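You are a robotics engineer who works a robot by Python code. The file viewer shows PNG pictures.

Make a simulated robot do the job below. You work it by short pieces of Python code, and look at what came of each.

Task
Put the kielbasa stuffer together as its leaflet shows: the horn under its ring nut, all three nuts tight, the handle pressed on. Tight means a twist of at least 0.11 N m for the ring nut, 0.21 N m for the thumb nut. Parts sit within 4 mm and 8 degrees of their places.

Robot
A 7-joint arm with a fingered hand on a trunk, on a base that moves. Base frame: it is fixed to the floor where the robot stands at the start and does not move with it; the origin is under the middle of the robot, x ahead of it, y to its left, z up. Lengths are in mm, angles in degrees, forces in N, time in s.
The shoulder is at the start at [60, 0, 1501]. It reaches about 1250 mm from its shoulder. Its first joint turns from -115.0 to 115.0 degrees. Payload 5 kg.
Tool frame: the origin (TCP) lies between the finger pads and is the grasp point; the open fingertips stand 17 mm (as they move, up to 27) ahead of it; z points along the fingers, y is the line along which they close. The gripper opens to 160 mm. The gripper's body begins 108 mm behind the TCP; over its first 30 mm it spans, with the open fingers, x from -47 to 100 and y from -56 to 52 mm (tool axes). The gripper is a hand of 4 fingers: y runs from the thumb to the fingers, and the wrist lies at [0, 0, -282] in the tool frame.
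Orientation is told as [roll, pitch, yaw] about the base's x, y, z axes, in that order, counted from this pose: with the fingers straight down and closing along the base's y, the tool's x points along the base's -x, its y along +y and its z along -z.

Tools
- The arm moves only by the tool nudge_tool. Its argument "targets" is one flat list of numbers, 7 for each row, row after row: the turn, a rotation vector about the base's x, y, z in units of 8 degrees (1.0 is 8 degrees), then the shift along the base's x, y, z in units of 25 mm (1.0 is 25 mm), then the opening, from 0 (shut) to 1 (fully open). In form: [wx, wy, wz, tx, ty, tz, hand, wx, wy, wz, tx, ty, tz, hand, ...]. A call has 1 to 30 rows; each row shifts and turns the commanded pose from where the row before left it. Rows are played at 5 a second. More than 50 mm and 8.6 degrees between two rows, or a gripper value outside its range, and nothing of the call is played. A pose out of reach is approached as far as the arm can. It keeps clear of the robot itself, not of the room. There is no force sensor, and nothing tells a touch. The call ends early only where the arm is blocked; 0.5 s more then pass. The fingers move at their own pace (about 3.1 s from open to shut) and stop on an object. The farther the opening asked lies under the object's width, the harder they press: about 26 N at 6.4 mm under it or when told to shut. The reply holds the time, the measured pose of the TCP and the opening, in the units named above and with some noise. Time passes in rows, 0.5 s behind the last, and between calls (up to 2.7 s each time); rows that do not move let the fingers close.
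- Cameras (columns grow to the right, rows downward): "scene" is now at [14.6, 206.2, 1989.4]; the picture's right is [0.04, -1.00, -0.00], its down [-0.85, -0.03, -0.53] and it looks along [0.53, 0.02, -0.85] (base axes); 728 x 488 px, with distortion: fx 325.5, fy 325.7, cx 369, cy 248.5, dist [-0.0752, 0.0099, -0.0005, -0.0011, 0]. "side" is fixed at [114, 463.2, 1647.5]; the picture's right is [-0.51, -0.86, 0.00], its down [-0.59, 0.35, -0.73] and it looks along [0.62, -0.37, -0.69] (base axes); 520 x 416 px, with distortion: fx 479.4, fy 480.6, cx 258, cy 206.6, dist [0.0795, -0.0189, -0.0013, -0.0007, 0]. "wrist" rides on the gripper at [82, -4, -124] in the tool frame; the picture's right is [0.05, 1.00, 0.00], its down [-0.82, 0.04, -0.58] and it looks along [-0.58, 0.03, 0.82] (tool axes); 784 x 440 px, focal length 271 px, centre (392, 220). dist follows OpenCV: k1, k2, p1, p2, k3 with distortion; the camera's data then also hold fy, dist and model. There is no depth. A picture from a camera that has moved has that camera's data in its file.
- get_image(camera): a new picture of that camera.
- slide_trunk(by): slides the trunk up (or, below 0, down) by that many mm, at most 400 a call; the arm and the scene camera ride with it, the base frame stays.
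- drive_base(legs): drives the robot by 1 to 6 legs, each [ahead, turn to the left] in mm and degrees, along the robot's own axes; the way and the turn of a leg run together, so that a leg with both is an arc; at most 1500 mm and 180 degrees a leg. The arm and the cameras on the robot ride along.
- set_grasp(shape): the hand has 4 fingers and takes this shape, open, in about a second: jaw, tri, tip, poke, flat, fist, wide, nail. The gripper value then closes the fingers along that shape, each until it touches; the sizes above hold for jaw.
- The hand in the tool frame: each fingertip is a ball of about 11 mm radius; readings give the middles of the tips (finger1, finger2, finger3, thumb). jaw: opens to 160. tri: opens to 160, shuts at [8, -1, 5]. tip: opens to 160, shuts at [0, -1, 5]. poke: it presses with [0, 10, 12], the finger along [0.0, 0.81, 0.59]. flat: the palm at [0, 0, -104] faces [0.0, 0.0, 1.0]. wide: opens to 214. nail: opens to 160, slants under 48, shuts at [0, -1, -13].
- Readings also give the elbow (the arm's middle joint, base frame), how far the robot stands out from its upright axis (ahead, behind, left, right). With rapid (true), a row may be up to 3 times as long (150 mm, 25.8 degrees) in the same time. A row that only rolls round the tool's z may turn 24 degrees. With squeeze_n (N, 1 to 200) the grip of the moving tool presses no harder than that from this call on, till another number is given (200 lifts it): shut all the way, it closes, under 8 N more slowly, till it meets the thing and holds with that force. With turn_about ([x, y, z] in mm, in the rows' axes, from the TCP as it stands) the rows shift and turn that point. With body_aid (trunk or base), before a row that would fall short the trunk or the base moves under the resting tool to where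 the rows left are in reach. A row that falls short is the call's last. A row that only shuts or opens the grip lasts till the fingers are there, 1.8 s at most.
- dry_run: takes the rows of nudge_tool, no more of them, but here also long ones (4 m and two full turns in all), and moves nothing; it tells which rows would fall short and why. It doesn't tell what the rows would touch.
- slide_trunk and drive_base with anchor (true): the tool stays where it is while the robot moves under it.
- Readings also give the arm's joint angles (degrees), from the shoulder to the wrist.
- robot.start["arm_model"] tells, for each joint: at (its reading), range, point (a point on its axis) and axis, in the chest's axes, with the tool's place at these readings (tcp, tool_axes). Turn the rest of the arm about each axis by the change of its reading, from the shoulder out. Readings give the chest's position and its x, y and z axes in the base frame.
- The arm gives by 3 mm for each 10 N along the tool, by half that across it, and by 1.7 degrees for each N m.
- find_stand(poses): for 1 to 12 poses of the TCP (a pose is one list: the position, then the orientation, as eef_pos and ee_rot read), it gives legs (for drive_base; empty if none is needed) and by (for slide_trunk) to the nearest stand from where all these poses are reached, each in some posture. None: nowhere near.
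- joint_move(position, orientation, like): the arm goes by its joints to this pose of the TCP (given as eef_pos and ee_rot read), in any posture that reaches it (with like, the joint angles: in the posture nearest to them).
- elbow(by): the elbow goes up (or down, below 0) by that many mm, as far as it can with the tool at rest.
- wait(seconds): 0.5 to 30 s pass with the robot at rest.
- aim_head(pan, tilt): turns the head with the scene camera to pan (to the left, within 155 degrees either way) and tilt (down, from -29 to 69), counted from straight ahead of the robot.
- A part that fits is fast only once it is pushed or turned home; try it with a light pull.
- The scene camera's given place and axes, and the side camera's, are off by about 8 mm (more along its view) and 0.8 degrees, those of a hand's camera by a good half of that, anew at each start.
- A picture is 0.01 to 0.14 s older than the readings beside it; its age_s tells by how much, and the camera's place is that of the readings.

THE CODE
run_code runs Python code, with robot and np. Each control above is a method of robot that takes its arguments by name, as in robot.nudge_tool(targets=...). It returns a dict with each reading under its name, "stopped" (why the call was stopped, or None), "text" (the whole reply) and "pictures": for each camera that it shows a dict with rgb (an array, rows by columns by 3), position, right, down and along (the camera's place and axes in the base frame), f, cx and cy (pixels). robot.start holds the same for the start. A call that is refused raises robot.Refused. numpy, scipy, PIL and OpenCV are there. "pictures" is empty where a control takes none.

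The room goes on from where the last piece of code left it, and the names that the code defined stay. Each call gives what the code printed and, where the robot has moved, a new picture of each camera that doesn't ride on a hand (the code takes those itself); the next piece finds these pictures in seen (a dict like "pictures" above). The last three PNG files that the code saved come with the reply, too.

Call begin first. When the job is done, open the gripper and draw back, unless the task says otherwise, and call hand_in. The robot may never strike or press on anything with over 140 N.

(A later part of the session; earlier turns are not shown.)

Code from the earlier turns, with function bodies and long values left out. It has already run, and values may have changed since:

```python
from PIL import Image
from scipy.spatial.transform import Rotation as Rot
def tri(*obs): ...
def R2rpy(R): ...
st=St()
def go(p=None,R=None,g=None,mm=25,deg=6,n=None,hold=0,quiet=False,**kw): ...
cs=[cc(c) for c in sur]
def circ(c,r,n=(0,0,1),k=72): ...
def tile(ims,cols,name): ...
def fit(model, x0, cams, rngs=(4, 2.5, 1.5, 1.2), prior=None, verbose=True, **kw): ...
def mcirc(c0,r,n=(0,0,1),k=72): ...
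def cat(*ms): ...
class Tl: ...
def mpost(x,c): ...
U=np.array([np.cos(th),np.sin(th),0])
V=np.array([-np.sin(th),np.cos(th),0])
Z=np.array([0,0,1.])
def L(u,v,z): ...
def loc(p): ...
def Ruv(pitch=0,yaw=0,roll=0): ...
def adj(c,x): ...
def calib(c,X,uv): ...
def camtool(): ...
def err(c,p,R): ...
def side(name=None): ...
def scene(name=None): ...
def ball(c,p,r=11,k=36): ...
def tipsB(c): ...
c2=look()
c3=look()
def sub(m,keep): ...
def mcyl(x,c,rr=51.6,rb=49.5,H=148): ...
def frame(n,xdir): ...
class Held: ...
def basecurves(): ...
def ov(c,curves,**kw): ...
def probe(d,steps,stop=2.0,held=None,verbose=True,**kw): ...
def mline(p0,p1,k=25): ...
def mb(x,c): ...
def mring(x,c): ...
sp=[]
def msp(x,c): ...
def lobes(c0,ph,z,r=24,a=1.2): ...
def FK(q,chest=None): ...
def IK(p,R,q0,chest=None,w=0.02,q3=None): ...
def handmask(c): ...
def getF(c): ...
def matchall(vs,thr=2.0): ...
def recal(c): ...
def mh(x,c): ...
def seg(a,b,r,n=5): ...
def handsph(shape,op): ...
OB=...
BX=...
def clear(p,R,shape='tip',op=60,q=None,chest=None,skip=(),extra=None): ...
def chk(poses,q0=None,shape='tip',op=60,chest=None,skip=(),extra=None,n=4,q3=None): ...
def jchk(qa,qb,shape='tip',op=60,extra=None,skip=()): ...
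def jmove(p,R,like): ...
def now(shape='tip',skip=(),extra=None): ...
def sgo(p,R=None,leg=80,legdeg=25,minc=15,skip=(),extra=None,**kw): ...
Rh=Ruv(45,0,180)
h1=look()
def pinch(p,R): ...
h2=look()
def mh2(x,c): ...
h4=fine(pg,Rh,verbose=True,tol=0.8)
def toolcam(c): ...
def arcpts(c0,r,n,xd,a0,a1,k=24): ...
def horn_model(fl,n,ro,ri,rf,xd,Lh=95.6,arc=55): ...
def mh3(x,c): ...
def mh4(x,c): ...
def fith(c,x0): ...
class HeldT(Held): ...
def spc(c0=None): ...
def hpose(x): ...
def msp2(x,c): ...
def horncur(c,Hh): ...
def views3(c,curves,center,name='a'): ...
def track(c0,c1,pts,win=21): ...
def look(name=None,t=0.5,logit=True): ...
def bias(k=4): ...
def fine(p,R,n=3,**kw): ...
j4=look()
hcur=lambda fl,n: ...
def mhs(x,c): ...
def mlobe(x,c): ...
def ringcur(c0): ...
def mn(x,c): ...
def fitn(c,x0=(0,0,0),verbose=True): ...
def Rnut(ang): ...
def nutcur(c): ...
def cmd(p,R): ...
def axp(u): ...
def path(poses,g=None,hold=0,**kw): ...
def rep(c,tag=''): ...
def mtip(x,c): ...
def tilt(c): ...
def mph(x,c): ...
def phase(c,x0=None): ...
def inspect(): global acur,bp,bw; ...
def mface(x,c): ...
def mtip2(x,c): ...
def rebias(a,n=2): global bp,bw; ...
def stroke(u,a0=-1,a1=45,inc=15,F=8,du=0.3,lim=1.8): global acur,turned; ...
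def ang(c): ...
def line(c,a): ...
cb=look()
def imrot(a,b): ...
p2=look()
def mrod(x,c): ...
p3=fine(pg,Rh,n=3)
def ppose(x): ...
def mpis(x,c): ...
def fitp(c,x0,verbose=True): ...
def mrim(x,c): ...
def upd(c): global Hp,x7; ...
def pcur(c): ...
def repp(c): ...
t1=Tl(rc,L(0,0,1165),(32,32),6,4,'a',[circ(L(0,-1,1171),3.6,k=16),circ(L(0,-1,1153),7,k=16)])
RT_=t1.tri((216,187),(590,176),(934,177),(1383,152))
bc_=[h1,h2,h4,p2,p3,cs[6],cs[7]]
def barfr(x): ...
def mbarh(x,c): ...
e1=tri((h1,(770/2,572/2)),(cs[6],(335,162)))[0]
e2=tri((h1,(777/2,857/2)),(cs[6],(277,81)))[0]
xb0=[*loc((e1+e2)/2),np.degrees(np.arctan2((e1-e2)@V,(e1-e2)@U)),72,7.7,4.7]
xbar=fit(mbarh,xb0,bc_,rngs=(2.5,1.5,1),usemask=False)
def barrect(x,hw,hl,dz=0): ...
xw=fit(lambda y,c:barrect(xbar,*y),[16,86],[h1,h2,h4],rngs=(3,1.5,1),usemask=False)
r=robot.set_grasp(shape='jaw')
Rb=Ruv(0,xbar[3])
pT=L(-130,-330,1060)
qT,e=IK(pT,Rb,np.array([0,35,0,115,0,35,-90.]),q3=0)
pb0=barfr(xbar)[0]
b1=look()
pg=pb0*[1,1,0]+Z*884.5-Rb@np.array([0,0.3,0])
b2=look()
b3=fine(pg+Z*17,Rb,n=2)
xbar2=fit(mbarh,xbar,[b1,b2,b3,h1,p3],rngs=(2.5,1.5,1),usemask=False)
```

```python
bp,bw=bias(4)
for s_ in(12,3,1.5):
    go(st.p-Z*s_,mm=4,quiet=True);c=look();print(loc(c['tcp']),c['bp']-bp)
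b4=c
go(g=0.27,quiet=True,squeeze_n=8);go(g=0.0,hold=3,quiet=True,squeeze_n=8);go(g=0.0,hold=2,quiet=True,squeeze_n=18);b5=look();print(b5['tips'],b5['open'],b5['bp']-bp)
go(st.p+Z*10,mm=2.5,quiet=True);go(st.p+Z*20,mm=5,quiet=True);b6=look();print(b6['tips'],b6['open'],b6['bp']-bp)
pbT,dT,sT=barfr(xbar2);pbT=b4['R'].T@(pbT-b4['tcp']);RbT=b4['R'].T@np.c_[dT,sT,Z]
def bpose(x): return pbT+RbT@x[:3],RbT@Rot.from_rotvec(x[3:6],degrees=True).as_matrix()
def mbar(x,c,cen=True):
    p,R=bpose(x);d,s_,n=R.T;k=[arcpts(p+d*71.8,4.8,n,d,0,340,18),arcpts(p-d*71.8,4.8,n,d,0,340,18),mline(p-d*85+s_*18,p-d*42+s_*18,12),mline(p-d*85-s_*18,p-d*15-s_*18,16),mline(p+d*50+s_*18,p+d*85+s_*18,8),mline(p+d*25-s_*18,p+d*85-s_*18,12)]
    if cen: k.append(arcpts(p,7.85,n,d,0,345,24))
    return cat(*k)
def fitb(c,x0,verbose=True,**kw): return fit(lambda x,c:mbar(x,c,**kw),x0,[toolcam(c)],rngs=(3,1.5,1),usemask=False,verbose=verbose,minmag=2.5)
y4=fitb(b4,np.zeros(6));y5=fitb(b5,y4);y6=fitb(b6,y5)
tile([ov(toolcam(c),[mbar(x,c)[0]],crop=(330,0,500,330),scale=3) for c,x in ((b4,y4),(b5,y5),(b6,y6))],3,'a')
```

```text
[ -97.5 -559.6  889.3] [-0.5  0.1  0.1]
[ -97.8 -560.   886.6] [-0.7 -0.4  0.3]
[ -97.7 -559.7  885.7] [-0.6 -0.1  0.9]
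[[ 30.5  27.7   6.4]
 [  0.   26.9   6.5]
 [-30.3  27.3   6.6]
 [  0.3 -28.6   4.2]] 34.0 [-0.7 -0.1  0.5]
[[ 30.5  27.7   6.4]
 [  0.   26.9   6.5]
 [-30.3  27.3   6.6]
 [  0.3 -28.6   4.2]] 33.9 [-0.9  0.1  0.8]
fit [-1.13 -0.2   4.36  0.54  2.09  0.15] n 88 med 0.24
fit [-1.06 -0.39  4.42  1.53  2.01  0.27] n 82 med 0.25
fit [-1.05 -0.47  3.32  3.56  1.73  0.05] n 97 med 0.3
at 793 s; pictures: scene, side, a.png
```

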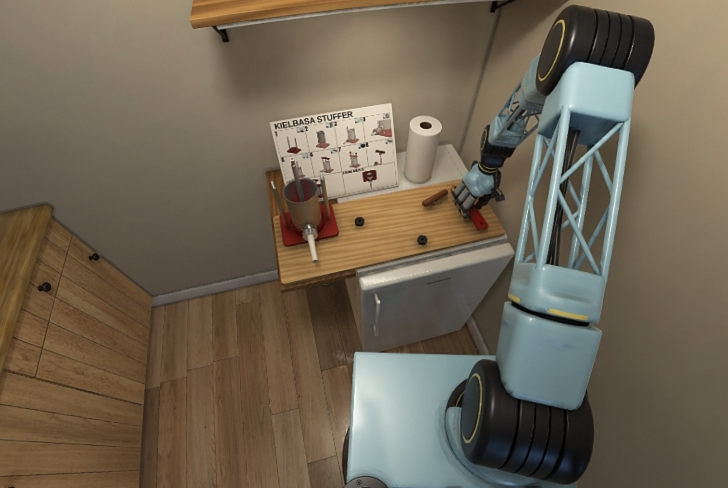

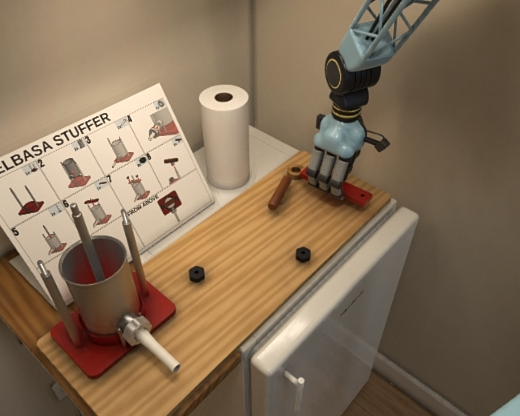

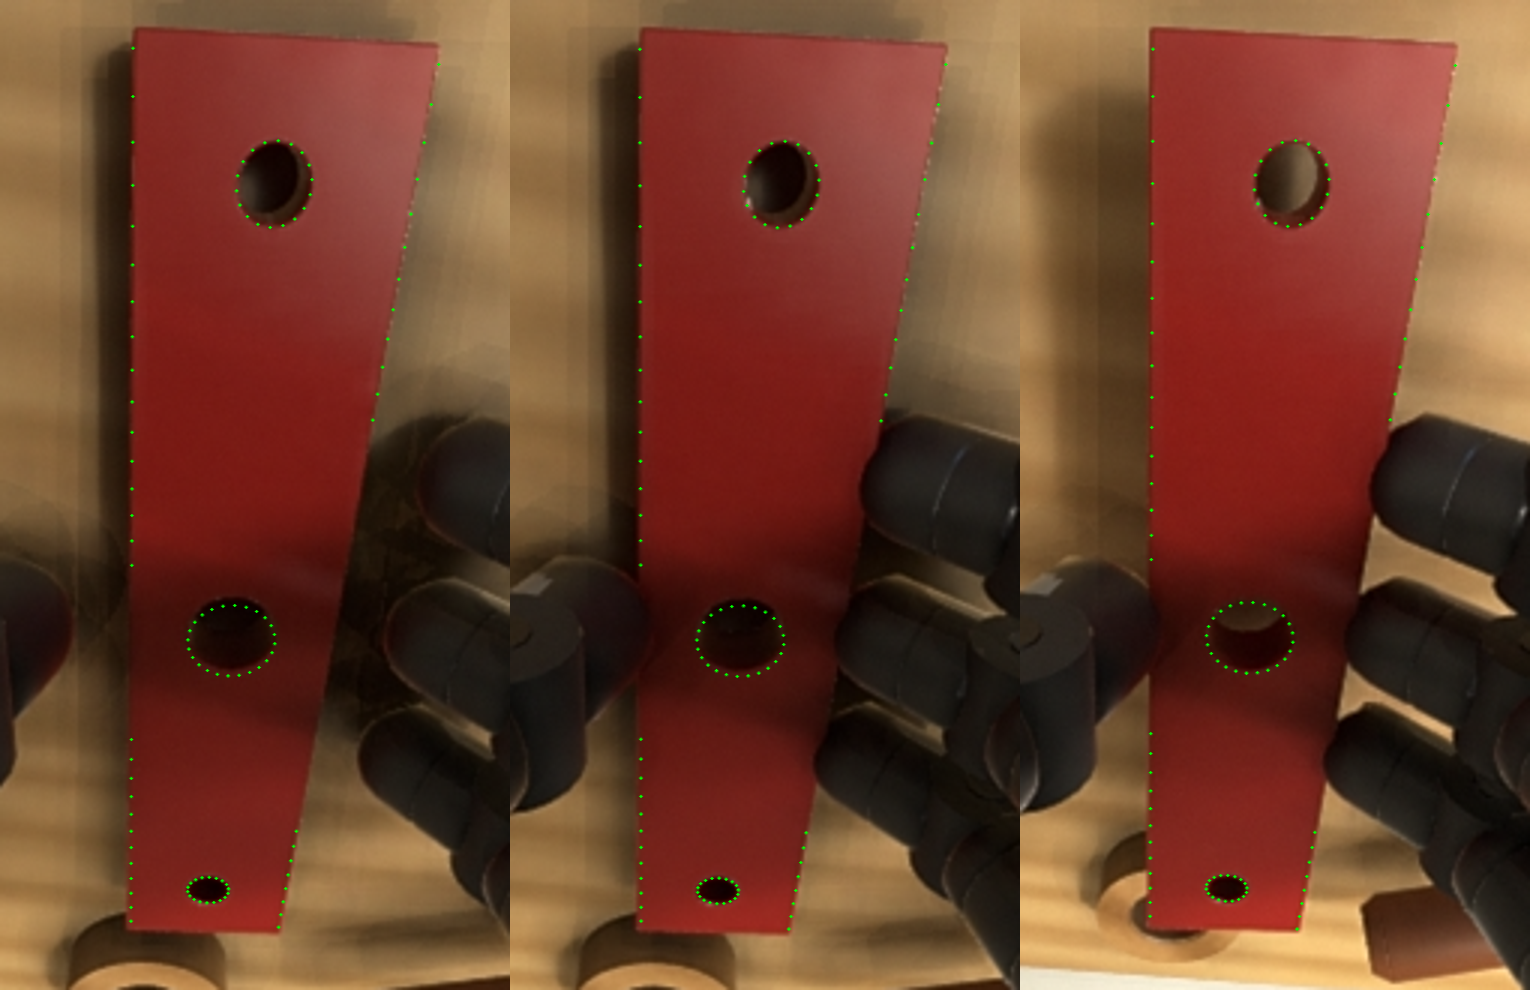

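```python
def mbar(x,c,cen=True,D=None):
    D=BD if D is None else D
    p,R=bpose(x);d,s_,n=R.T;hw=D[0];k=[arcpts(p+d*71.8,D[1],n,d,0,340,18),arcpts(p-d*71.8,D[1],n,d,0,340,18),mline(p-d*85+s_*hw,p-d*42+s_*hw,12),mline(p-d*85-s_*hw,p-d*15-s_*hw,16),mline(p+d*50+s_*hw,p+d*85+s_*hw,8),mline(p+d*25-s_*hw,p+d*85-s_*hw,12),mline(p-d*D[3]-s_*16,p-d*D[3]+s_*16,10),mline(p+d*D[3]-s_*16,p+d*D[3]+s_*16,8)]
    if cen: k.append(arcpts(p,D[2],n,d,0,345,24))
    return cat(*k)
z=fit(lambda z,c:mbar([z[0],z[1],z[2],0,0,z[3]],c,D=z[4:]),[0,0,0,0,18.4,4.9,7.9,87],[toolcam(b4)],rngs=(3,1.5,1),usemask=False,minmag=2.5)
BD=z[4:]
def fitb(c,x0,verbose=True,pr=(3,3,1,2,1,2),**kw): return fit(lambda x,c:mbar(x,c,**kw),x0,[toolcam(c)],rngs=(2,1.5,1),usemask=False,verbose=verbose,minmag=2.5,prior=pr)
y4=fitb(b4,[*z[:3],0,0,z[3]]);y6=fitb(b6,y4)
p_,R_=bpose(y6);Hb=HeldT(p_-R_[:,2]*12.5,R_);print(Hb.p)   # origin: underside centre
def Rbar(tilt=0,yaw=0): return Rot.from_rotvec(V*-tilt,degrees=True).as_matrix()@Rot.from_euler('z',yaw+0.2,degrees=True).as_matrix()@np.c_[-V,U,Z]
exB=np.array(seg(p_-R_[:,0]*70,p_+R_[:,0]*70,22,6))
sgo(st.p+Z*100,extra=exB,mm=15);sgo(L(-130,-330,1080),extra=exB)
w=Hb.tool(L(-130,-200,1190),Rbar(8));print(R2rpy(w[1]))
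sgo(*w,extra=exB,deg=6);sgo(*Hb.tool(L(-90,0,1190),Rbar(8)),extra=exB)
b7=look();y7=fitb(b7,y6)
Image.fromarray(ov(b7,[circ(L(0.45,-0.5+s*71.9,1109),3,k=12) for s in(1,-1)]+[circ(RT_,3.6,k=12)],scale=2)).save('a.png')
```

```text
fit [-0.6   0.04  1.29 -0.1  18.77  4.92  7.95 87.34] n 118 med 0.18
fit [-0.64  0.06  1.37 -0.66  0.03 -0.1 ] n 127 med 0.17
fit [-0.89 -0.17  1.82 -1.91  0.5   0.04] n 129 med 0.26
[ 0.3 -0.  16.6]
[ -97.7 -560.6 1016.4] [12.7, 44.8, 2.9, 95.7, -3.4, 39.9, -118.1] elbow [-392.4 -418.1 1624.4] [(88, 'wall'), (91, 'handle3'), (102, 'handle2')]
[-128.8 -331.7 1082.2] [-5.3, 31.0, 2.9, 112.1, -2.6, 37.0, -100.3] elbow [-435.9 -290.2 1707.4] [(138, 'shelf'), (161, 'handle'), (173, 'towel')]
[  9.9  -0.6 -73.2]
[-131.5 -200.5 1208.2] [-37.9, 17.0, -20.0, 116.9, 7.8, 37.4, -3.8] elbow [-552.1 -183.5 1769.2] [(144, 'postR'), (147, 'shelf'), (157, 'rod')]
[ -92.1   -1.  1207.1] [-53.1, 25.3, -18.1, 104.3, 5.4, 42.6, 16.3] elbow [-517.   -98.7 1734.6] [(53, 'rod'), (104, 'postL'), (104, 'postR')]
fit [-0.5  -0.47  1.01  1.4  -0.29 -0.1 ] n 126 med 0.27
at 808 s; pictures: scene, side, a.png
```

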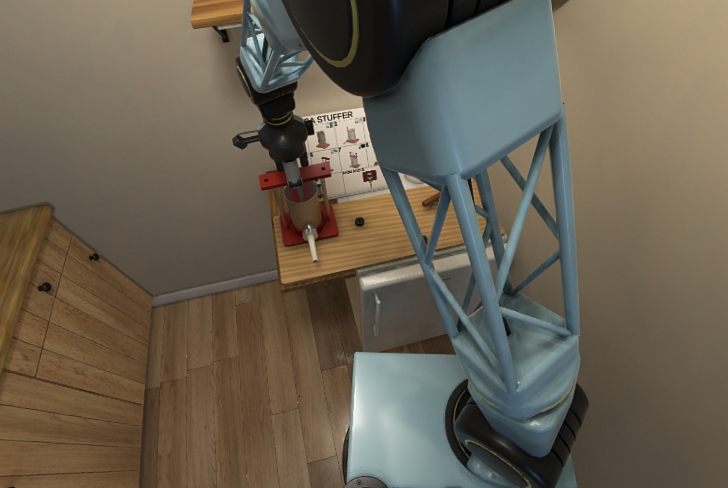

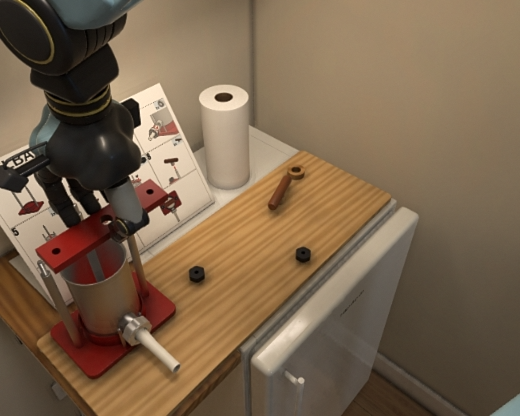

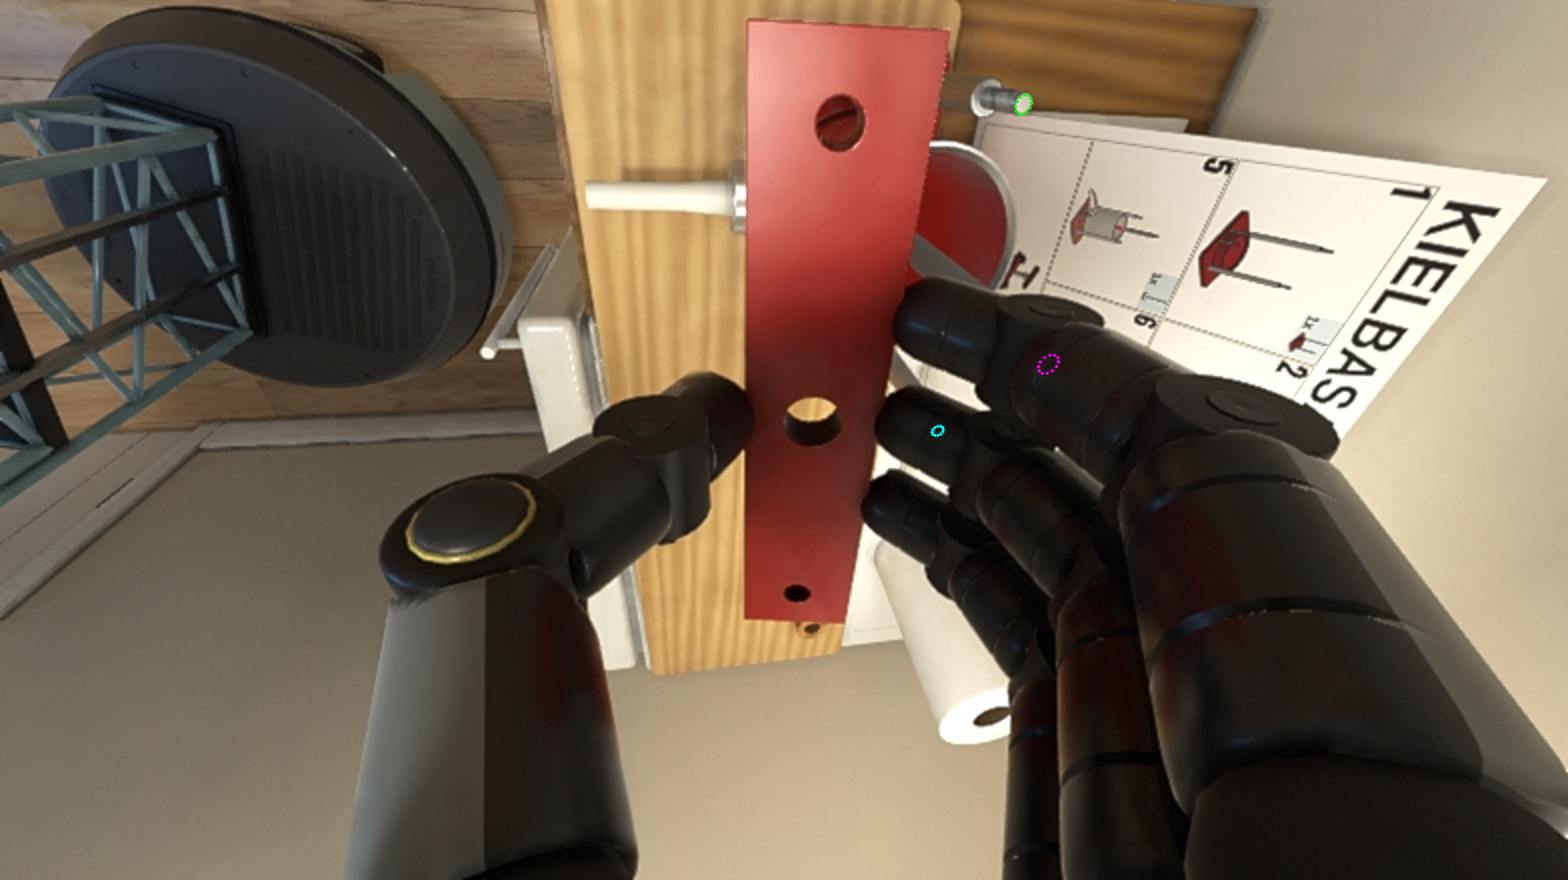

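```python
yb=np.array([-0.65,-0.25,1.3,0,0,-0.05]);p_,R_=bpose(yb);Hb=HeldT(p_-R_[:,2]*12.5,R_)
bp,bw=bias(1)
rt=loc(RT_)
go(*cmd(*Hb.tool(L(-40,rt[1],1184),Rbar(10))),mm=8,quiet=True);b8=look();print(loc(FK(st.last['joint angles'])[2][5]))
go(*cmd(*Hb.tool(L(rt[0],rt[1],1181),Rbar(10))),mm=6,quiet=True);b9=fine(*Hb.tool(L(rt[0]-1,rt[1],1178),Rbar(10)),n=3,mm=4);print(loc(FK(st.last['joint angles'])[2][5]))
def barcur(c):
    p,R=Hb.at(c);d,s_,n=R.T;return [np.vstack([circ(p+d*k*71.8+n*h,r,n,20) for k,r in((0,7.9),(1,4.8),(-1,4.8)) for h in(0,12.5)]),np.vstack([circ(L(0.45,-0.5+s*71.9,1109),3,k=12) for s in(1,-1)]+[circ(RT_,3.6,k=12)])]
Ds=side()
tile([ov(b9,barcur(b9),center=RT_,half=32,scale=8),ov(b9,[],center=RT_,half=32,scale=8),ov(Ds,[],center=RT_,half=64,scale=4)],3,'a')
```

```text
[ -91.5    0.2 1481.2]
fine [  -6.11   -0.47 1193.63] err [-0.23  0.3   1.2 ] [ 0.01 -0.07 -0.09] bias [-0.29  0.65  2.16] [0.01 0.15 0.34]
[ -53.9   -0.9 1471.3]
at 816 s; pictures: scene, side, a.png
```

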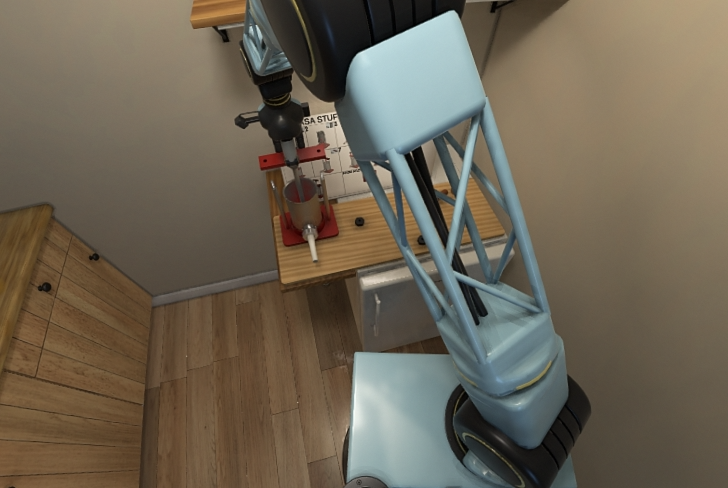

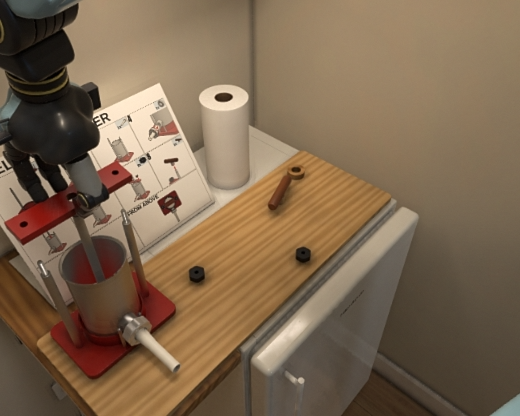

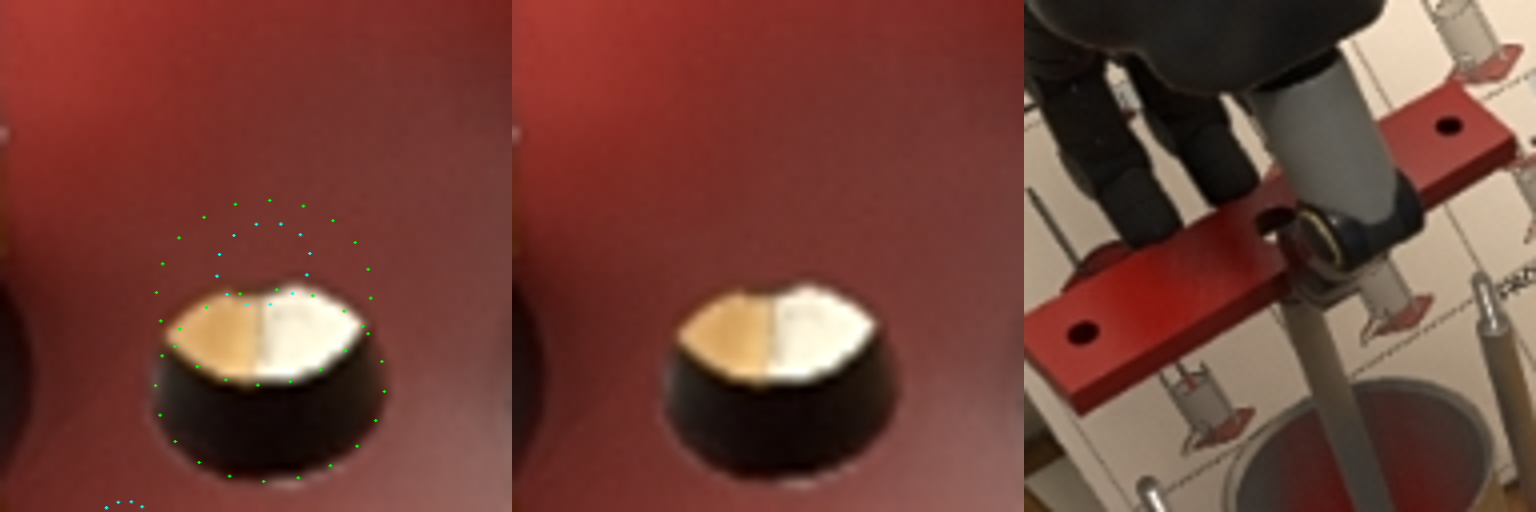

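```python
bp,bw=bias(4)
def repb(c):
    lag=-(c['bp']-bp);w_=c['bw']-bw
    with np.printoptions(precision=1): print('bar',loc(Hb.at(c)[0]),'lag',np.array([lag@U,lag@V,lag[2]]),np.array([w_@U,w_@V,w_[2]]),c['open'],'wrist',loc(FK(st.last['joint angles'])[2][5]))
    return -lag[2]
seq=[]
for (u,z_,t_) in[(-2.6,1171,10),(-2.3,1166,9),(-2.2,1160,6),(-2.1,1156,3),(-2.1,1152,3),(-2.1,1148,2.5),(-2,1142,1.5),(-1.5,1130,0),(-0.5,1120,0)]:
    go(*cmd(*Hb.tool(L(u,-0.4,z_),Rbar(t_))),mm=2.5,deg=1.5,quiet=True);c=look();seq.append(c)
    if repb(c)>2.2: break
Ds=side()
tile([ov(seq[1],[],center=RT_,half=32,scale=8),ov(c,barcur(c),center=L(0,71.5,1115),half=32,scale=8),ov(Ds,[],center=L(0,0,1120),half=85,scale=3)],3,'a')
```

```text
bar [  -2.1   -2.2 1171.3] lag [-0.6  1.8 -0.3] [-0.   0.1 -0.4] 33.9 wrist [ -53.5   -0.2 1465.9]
bar [  -2.5   -1.6 1165.1] lag [0.3 1.2 0.9] [ 0.1 -0.4 -0.4] 33.9 wrist [ -50.7   -1.3 1460.8]
bar [  -3.1   -1.9 1159.2] lag [1.  1.4 0.8] [-0.2 -0.3 -0.4] 33.9 wrist [ -34.6    0.  1457.7]
bar [  -1.7   -1.8 1154.8] lag [-0.3  1.4  1.2] [ 0.1 -0.1 -0.4] 33.9 wrist [ -18.1   -0.1 1454.5]
bar [  -1.5   -0.9 1151.5] lag [-0.6  0.5  0.5] [ 0.  -0.1 -0.3] 33.9 wrist [ -17.9   -1.5 1450.5]
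bar [  -1.3   -1.3 1148.2] lag [-0.8  0.9 -0.2] [ 0.1 -0.2 -0.4] 33.9 wrist [ -15.2   -1.3 1446.7]
bar [  -2.2   -1.4 1141.3] lag [0.2 1.  0.7] [-0.1 -0.2 -0.4] 33.9 wrist [ -10.5   -0.9 1441. ]
bar [  -2.2   -1.5 1129. ] lag [0.7 1.2 1. ] [ 0.3 -0.2 -0.4] 33.9 wrist [  -2.    -2.5 1427.5]
bar [  -0.4   -0.2 1119.5] lag [-0.1 -0.1  0.5] [ 0.3 -0.1 -0.4] 33.9 wrist [  -0.8   -1.6 1419.3]
at 829 s; pictures: scene, side, a.png
```

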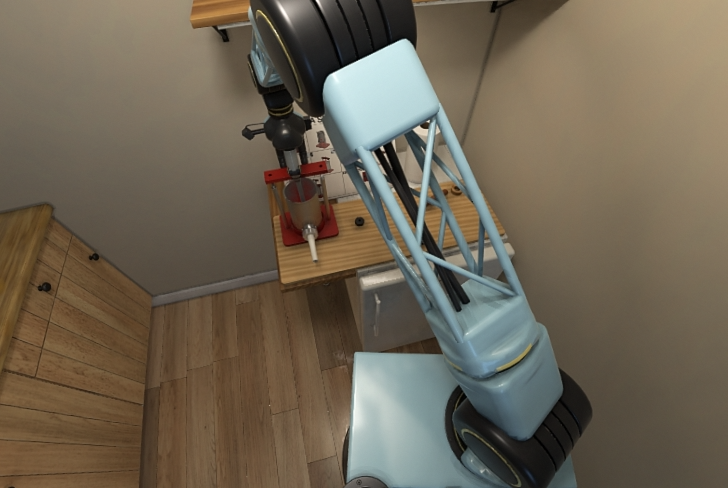

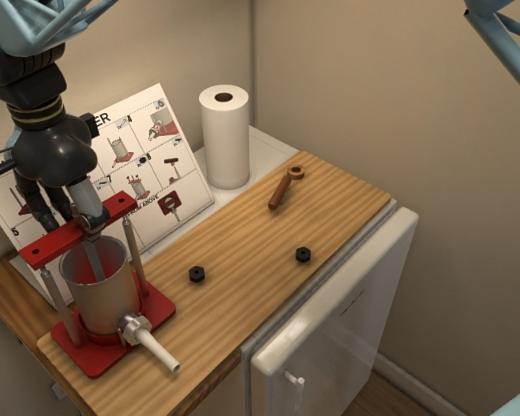

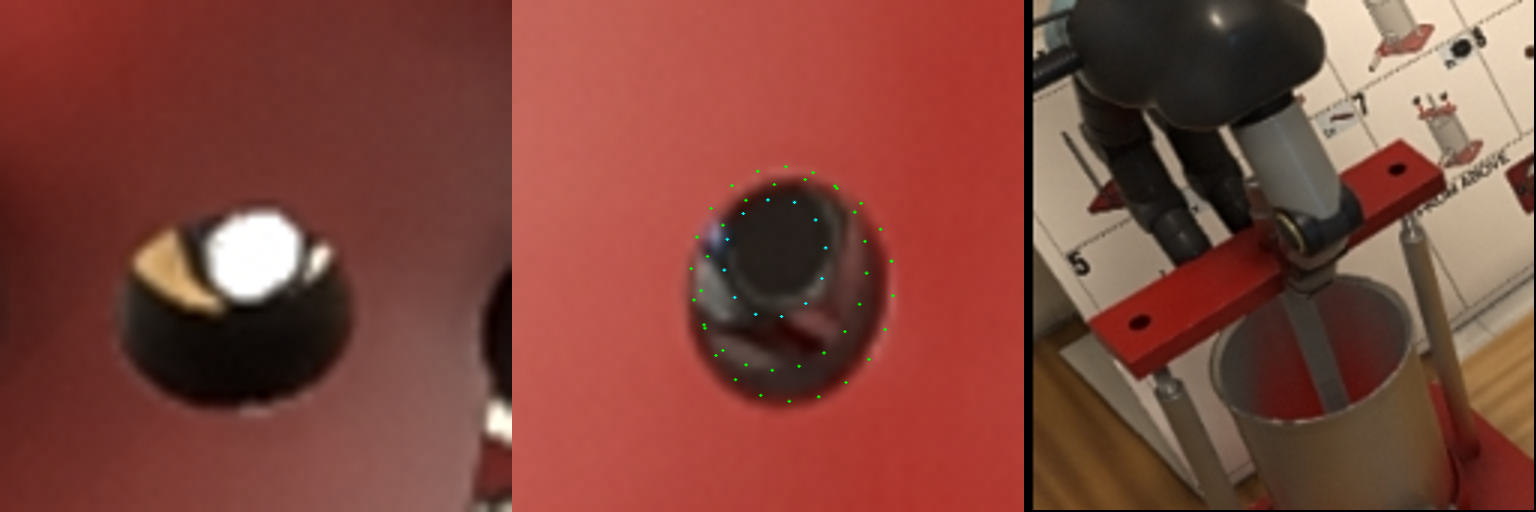

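```python
bp,bw=bias(3)
def studoff(c):
    global yb,Hb
    y=fitb(c,yb,False,pr=(3,3,0.3,0.3,0.3,2),cen=False);p_,R_=bpose(y);Hb=HeldT(p_-R_[:,2]*12.5,R_)
    p,R=Hb.at(c);hl=p-R[:,0]*71.8
    x=fit(lambda x,c:mcirc(L(x[0],x[1],1109),x[2],k=24),[0.45,72,3],[c],rngs=(2.5,1.5,1),usemask=False,verbose=False,minmag=1.5,prior=[3,3,.2])
    yaw=np.degrees(np.arctan2(R[:,0]@U,-R[:,0]@V))
    with np.printoptions(precision=2): print('y',y,'hole',loc(hl),'stud',x,'yaw %.2f'%yaw,'tilt',np.degrees([R[:,2]@U,R[:,2]@V]))
    return x[:2]-loc(hl)[:2],yaw,x
studoff(c)
go(*cmd(*Hb.tool(L(0.4,0.0,1112),Rbar(0))),mm=2.5,deg=1,quiet=True);c=look();d,yaw,x=studoff(c)
tile([ov(c,barcur(c)[:1]+[circ(L(x[0],x[1],1109),x[2],k=16)],center=L(0,71.5,1115),half=24,scale=12),ov(side(),[],center=L(0,0,1110),half=72,scale=4)],2,'a')
```

```text
y [-0.82 -0.57  1.48  0.04  0.12  0.02] hole [  -0.54   71.76 1120.16] stud [ 0.6  72.47  2.99] yaw -0.14 tilt [-0.14 -0.39]
y [-0.84 -0.64  1.24 -0.03 -0.01  0.02] hole [   1.09   71.45 1111.4 ] stud [ 0.85 71.49  3.42] yaw 0.38 tilt [0.06 0.21]
at 831 s; pictures: scene, side, a.png
```

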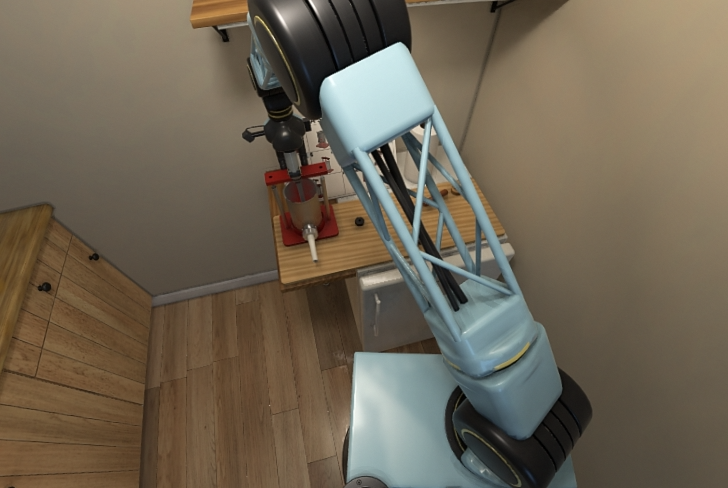

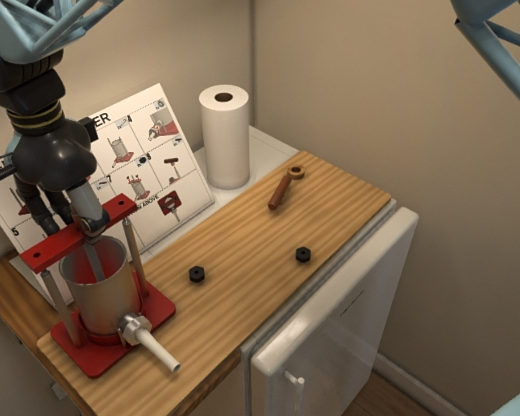

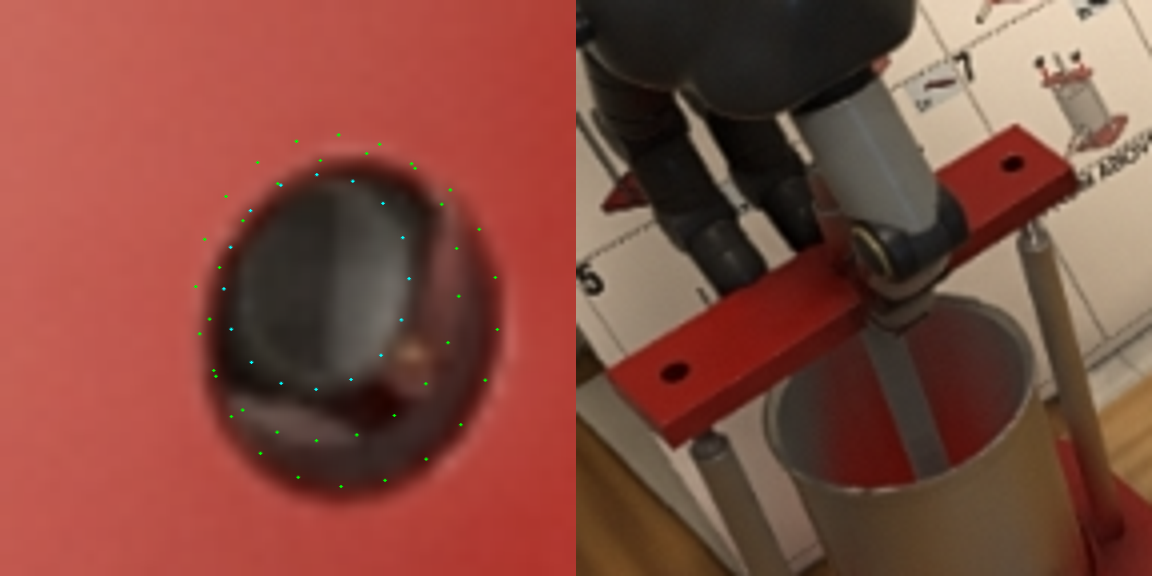

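```python
go(st.p-U*0.4+V*0.8,quiet=True);c0_=look();studoff(c0_);bp,bw=bias(2)
seq=[c0_]
for s_ in(2,2,2,2,3,5,6,5,3,2,2,2):
    go(st.p-Z*s_,mm=2,quiet=True);c=look();seq.append(c)
    if repb(c)>2.5: break
tile([ov(k,[],center=L(0,71.5,1110),half=24,scale=8) for k in (seq[0],seq[min(3,len(seq)-1)],seq[-1])]+[ov(side(),[],center=L(0,0,1100),half=76,scale=5)],2,'a')
```

```text
y [-0.79 -0.63  1.35 -0.01  0.03  0.01] hole [  -0.16   72.46 1111.33] stud [ 0.47 71.93  3.24] yaw 0.36 tilt [0.04 0.27]
bar [   0.7    1.2 1109.8] lag [ 0.1 -0.7 -0.1] [ 0. -0. -0.] 33.9 wrist [   1.7    2.3 1408.7]
bar [  -0.1    1.7 1107.9] lag [ 0.8 -1.1 -0.2] [ 0.  0. -0.] 33.9 wrist [   1.5    2.1 1406.7]
bar [   1.5    1.2 1105.5] lag [-0.7 -0.7  0.2] [-0.  -0.1 -0. ] 33.9 wrist [   1.7    2.2 1405.4]
bar [   0.8    1.  1103.4] lag [-0.1 -0.4  0.3] [ 0.1  0.  -0.1] 33.9 wrist [   1.4    3.  1401.9]
bar [   0.6   -0.2 1101.2] lag [ 0.1  0.7 -0.5] [ 0.1 -0.  -0.1] 33.9 wrist [   2.     1.8 1400.7]
bar [   1.2    1.4 1096. ] lag [-0.5 -0.9 -0.3] [ 0.  -0.1 -0. ] 33.9 wrist [   1.4    2.3 1395.1]
bar [   0.4    1.6 1092.1] lag [ 0.4 -1.  -2.4] [ 0.1 -0.2 -0.1] 25.8 wrist [   0.5    2.2 1391.5]
bar [   0.9    0.9 1092. ] lag [-0.1 -0.3 -7.3] [ 0.2 -0.4 -0.1] 25.8 wrist [   0.8    1.7 1392.4]
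at 841 s; pictures: scene, side, a.png
```

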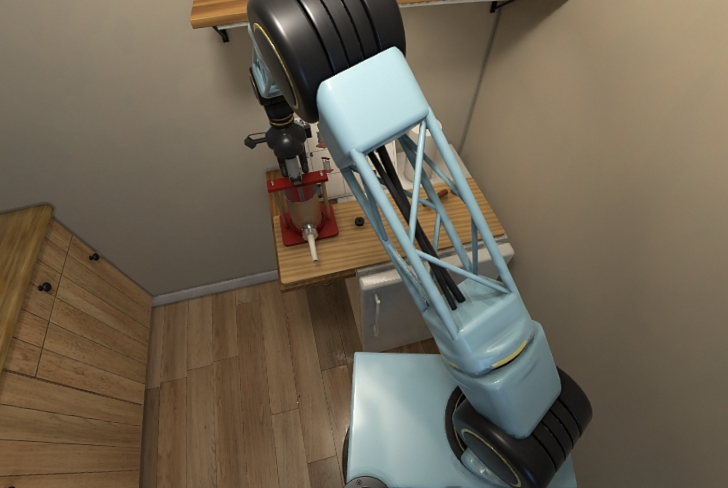

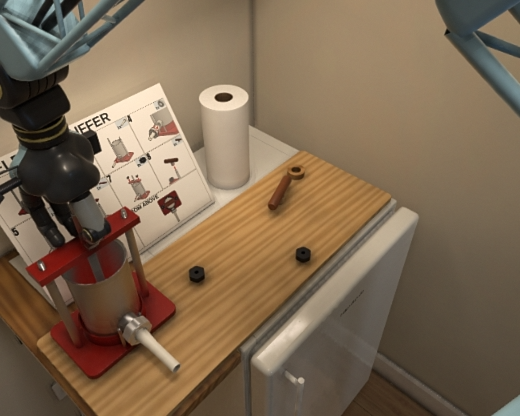

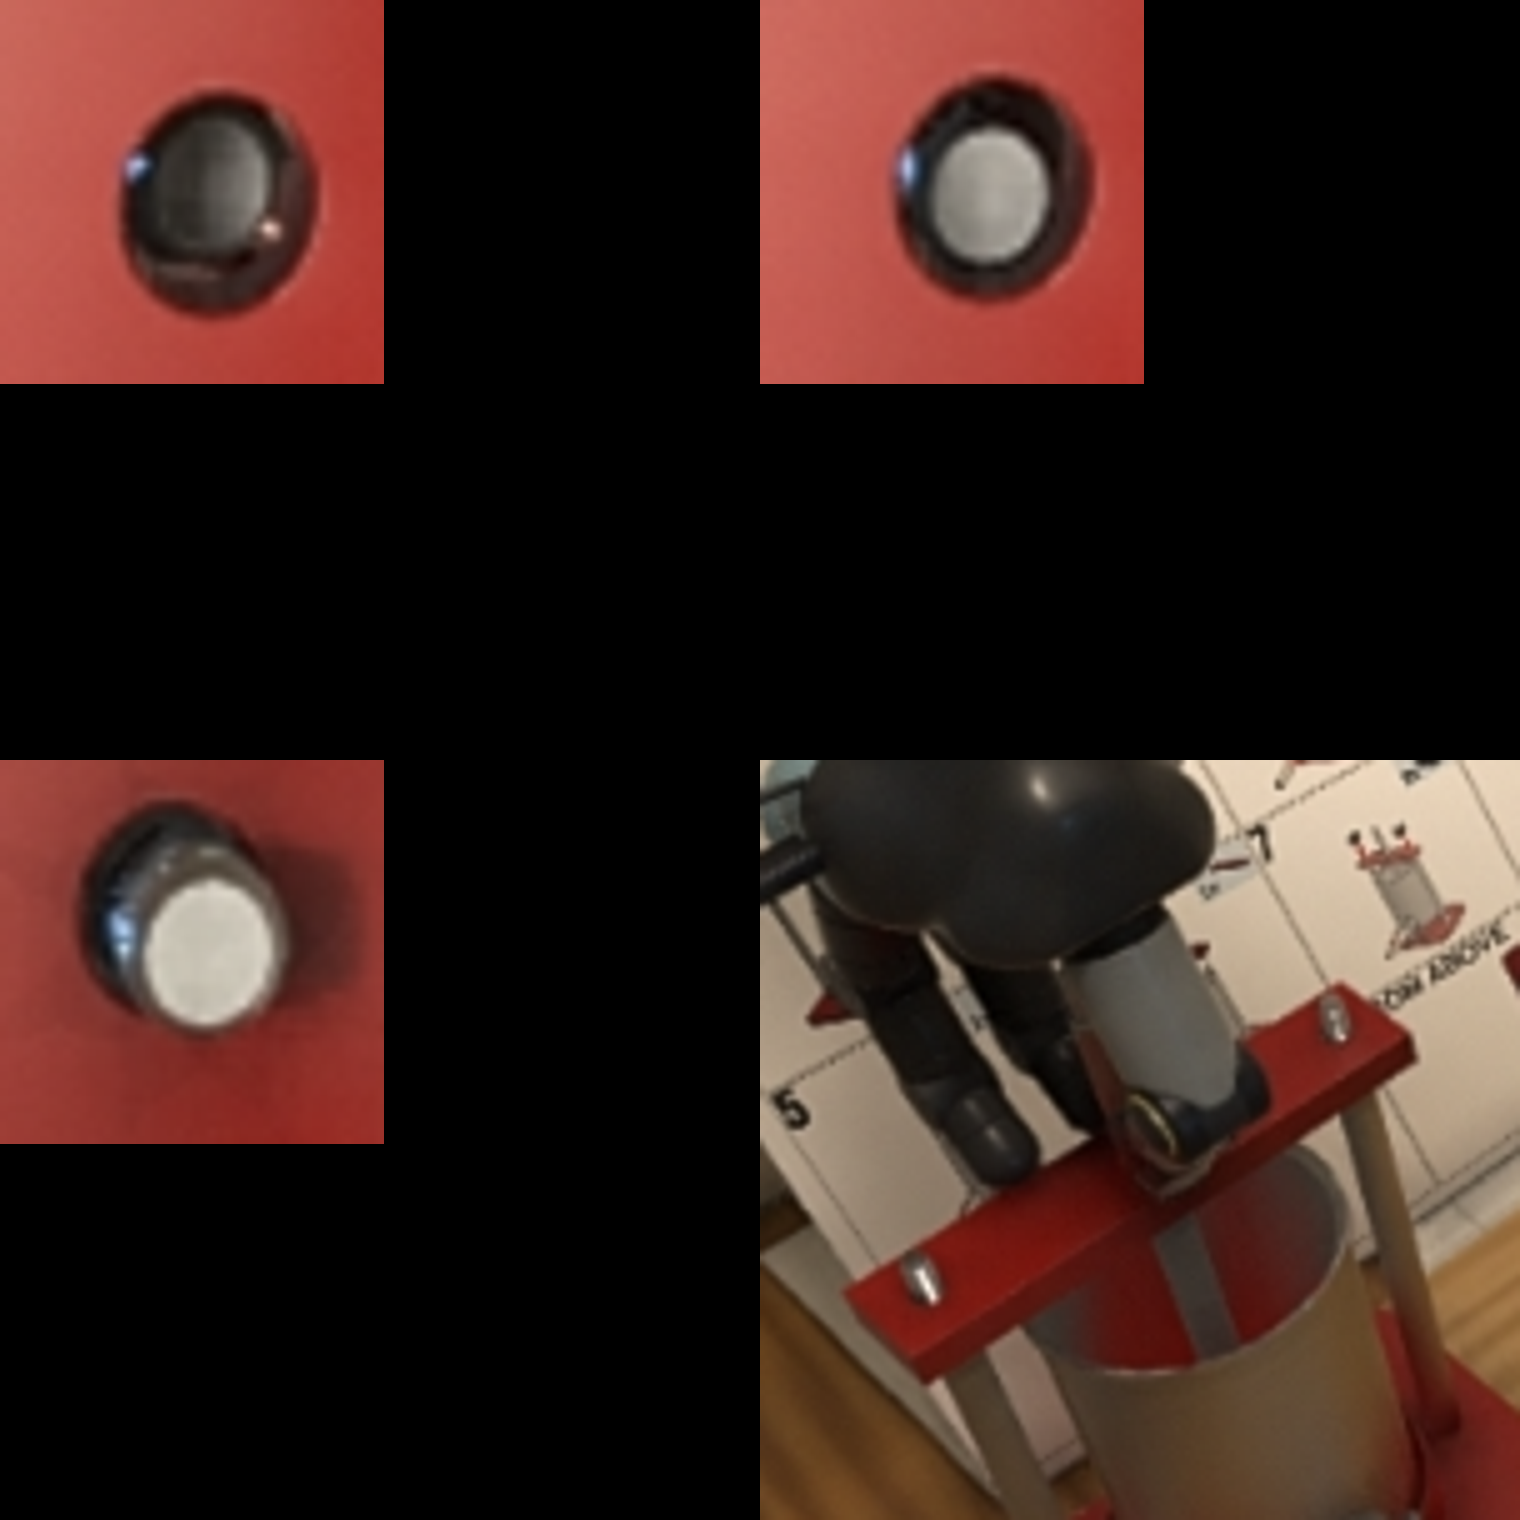

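```python
go(st.p+Z*9,mm=3,quiet=True);go(g=0.45,quiet=True);e1=look()
go(L(-2,0,1135),mm=8,quiet=True);e2=look()
go(L(-30,0,1150),Rot.from_rotvec(V*-8,degrees=True).as_matrix()@st.R,mm=8,deg=3,g=0.75,quiet=True);e3=look()
Ds=side()
def mbw(x,c):
    a=np.radians(x[3]);d=-V*np.cos(a)+U*np.sin(a);s_=np.cross(Z,d);p=L(*x[:3]);hw=18.77
    return cat(mline(p-d*85+s_*hw,p-d*42+s_*hw,12),mline(p-d*85-s_*hw,p-d*15-s_*hw,16),mline(p+d*50+s_*hw,p+d*85+s_*hw,8),mline(p+d*25-s_*hw,p+d*85-s_*hw,12),mline(p-d*87.3-s_*16,p-d*87.3+s_*16,10),mline(p+d*87.3-s_*16,p+d*87.3+s_*16,8))
xbw=fit(mbw,[0.5,0,1093.5,0.2],[e1,e2,e3],rngs=(4,2,1),usemask=False)
tile([ov(c,[mbw(xbw,c)[0]],crop=(300,0,520,330),scale=2.3) for c in (e1,e2,e3)],3,'a')
Tl([Ds],L(0,0,1060),(100,110),4,1,'b');
```

```text
fit [   0.49    1.09 1093.56    0.44] n 165 med 0.26
at 848 s; pictures: scene, side, a.png, b.png
```

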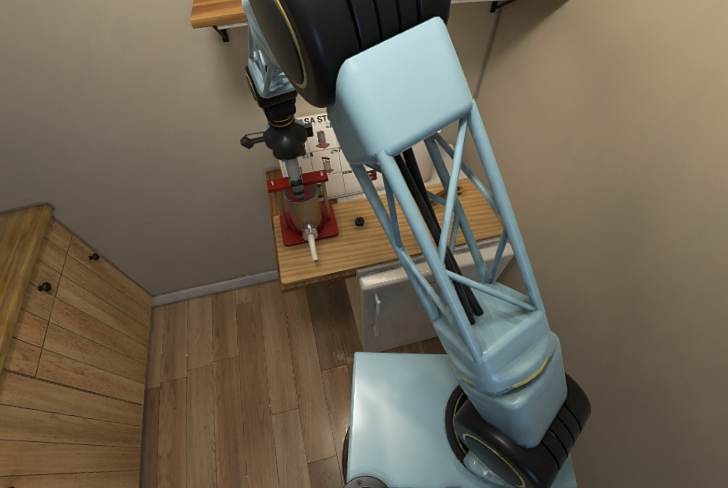

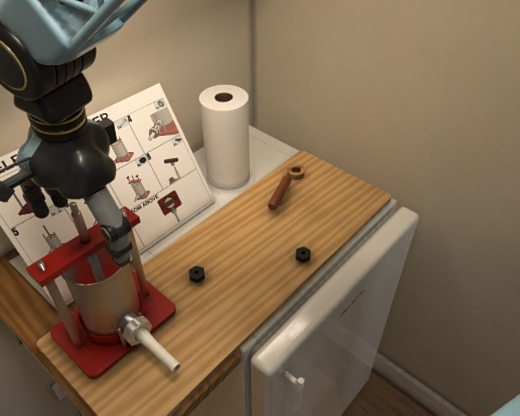

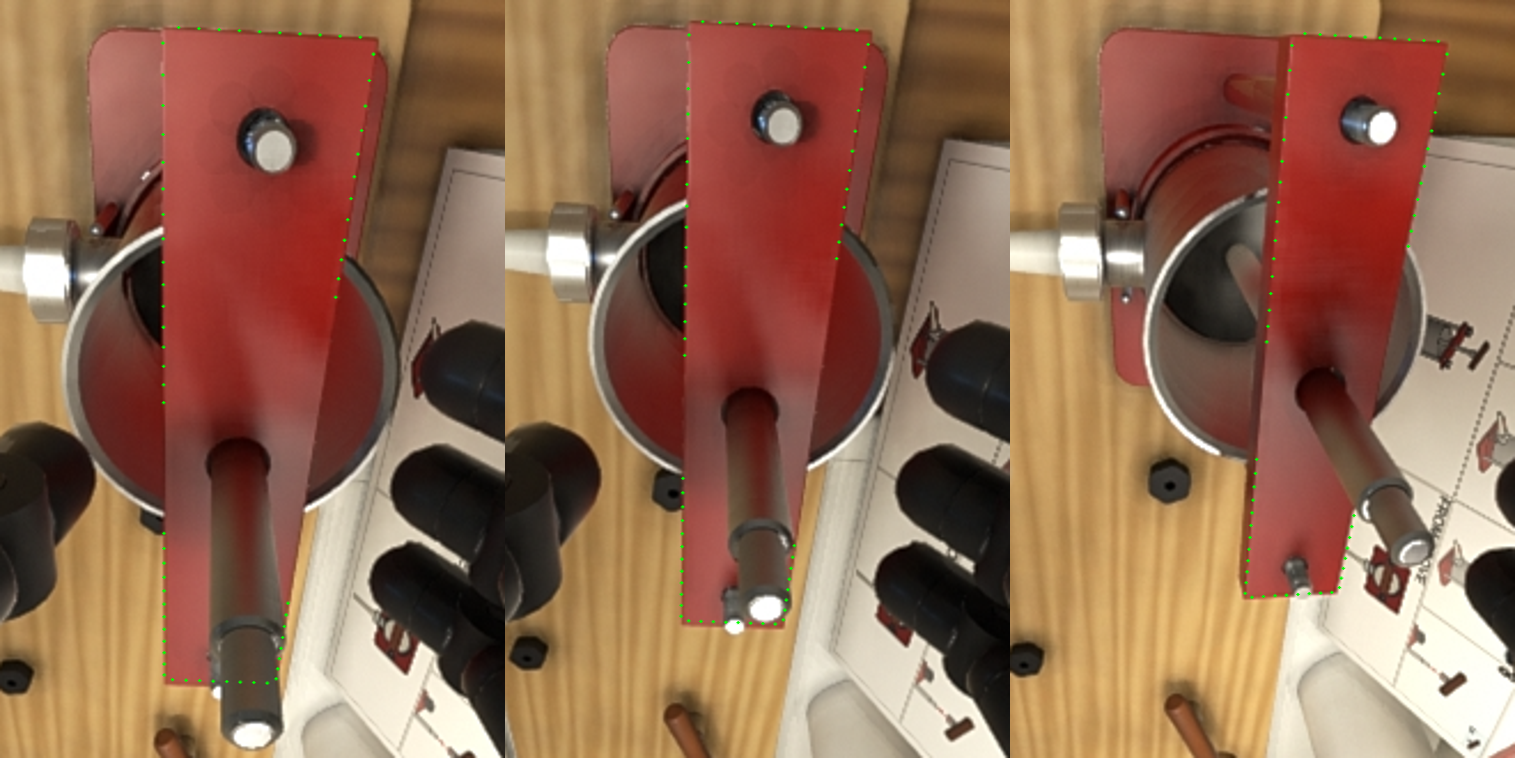

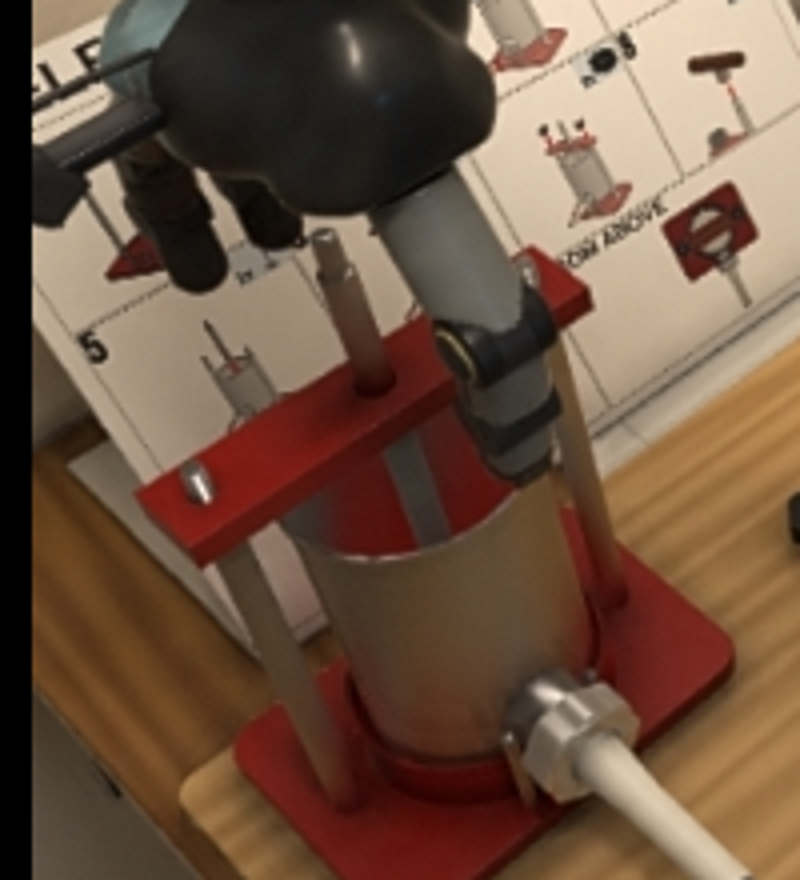

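```python
sgo(L(-30,-72,1150),mm=12,skip=('rod',));e4=look()
sgo(L(-60,-200,1140),mm=15)
r=robot.set_grasp(shape='tip');st.last=r;st.g=1.0;go(g=0.3,quiet=True)
OB['bar']=((0,0,1081),(0,0,1094),0.1);BX['bar']=((-19,-88,1081),(19,88,1094));del OB['bar']
sgo(L(-90,-230,1060),Ruv(0,-40));t1_=look()
sgo(L(-50,-200,960),Ruv(0,-20));t2_=look()
def hexm(x,rf=None,z=None,k=7):
    c0=L(x[0],x[1],x[2]);ms=[]
    for i in range(6):
        a=np.radians(x[3]+60*i);n=U*np.cos(a)+V*np.sin(a);t=np.cross(Z,n);ms.append(mline(c0+n*x[4]-t*x[4]*0.4,c0+n*x[4]+t*x[4]*0.4,k))
    return cat(*ms)
tn=Tl([t1_,t2_,sp[3],c3,j4,cb],L(-32,-171.5,880),(40,40),6,3,'a')
```

```text
[ -29.5  -72.1 1150.5] [-41.8, 33.0, -15.0, 98.9, 9.5, 41.8, 6.0] elbow [-442.6 -113.9 1699.7] [(45, 'postR'), (51, 'shelf'), (89, 'cyl')]
[ -60.1 -200.  1140.1] [-31.8, 29.3, -15.0, 107.1, 11.4, 37.2, -6.5] elbow [-452.4 -173.1 1715. ] [(83, 'shelf'), (87, 'postR'), (137, 'cyl')]
[ -90.6 -231.4 1060.8] [-17.5, 35.3, -0.7, 107.5, 0.9, 37.4, -50.7] elbow [-400.9 -230.6 1686. ] [(21, 'bar'), (38, 'postR'), (61, 'cyl')]
close [(11, 'postR'), (17, 'cyl'), (47, 'bar')] [-17.0, 47.3, 3.5, 100.5, -4.2, 32.7, -63.9]
Traceback (most recent call last):
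  File "code87", line 7, in <module>
    sgo(L(-50,-200,960),Ruv(0,-20));t2_=look()
    ~~~^^^^^^^^^^^^^^^^^^^^^^^^^^^^
  File "code33", line 13, in sgo
    if cl[0][0]<minc: print('close',cl,st.last['joint angles']);raise Blocked('close')
                                                                ^^^^^^^^^^^^^^^^^^^^^^
Blocked: close
at 863 s; pictures: scene, side
```

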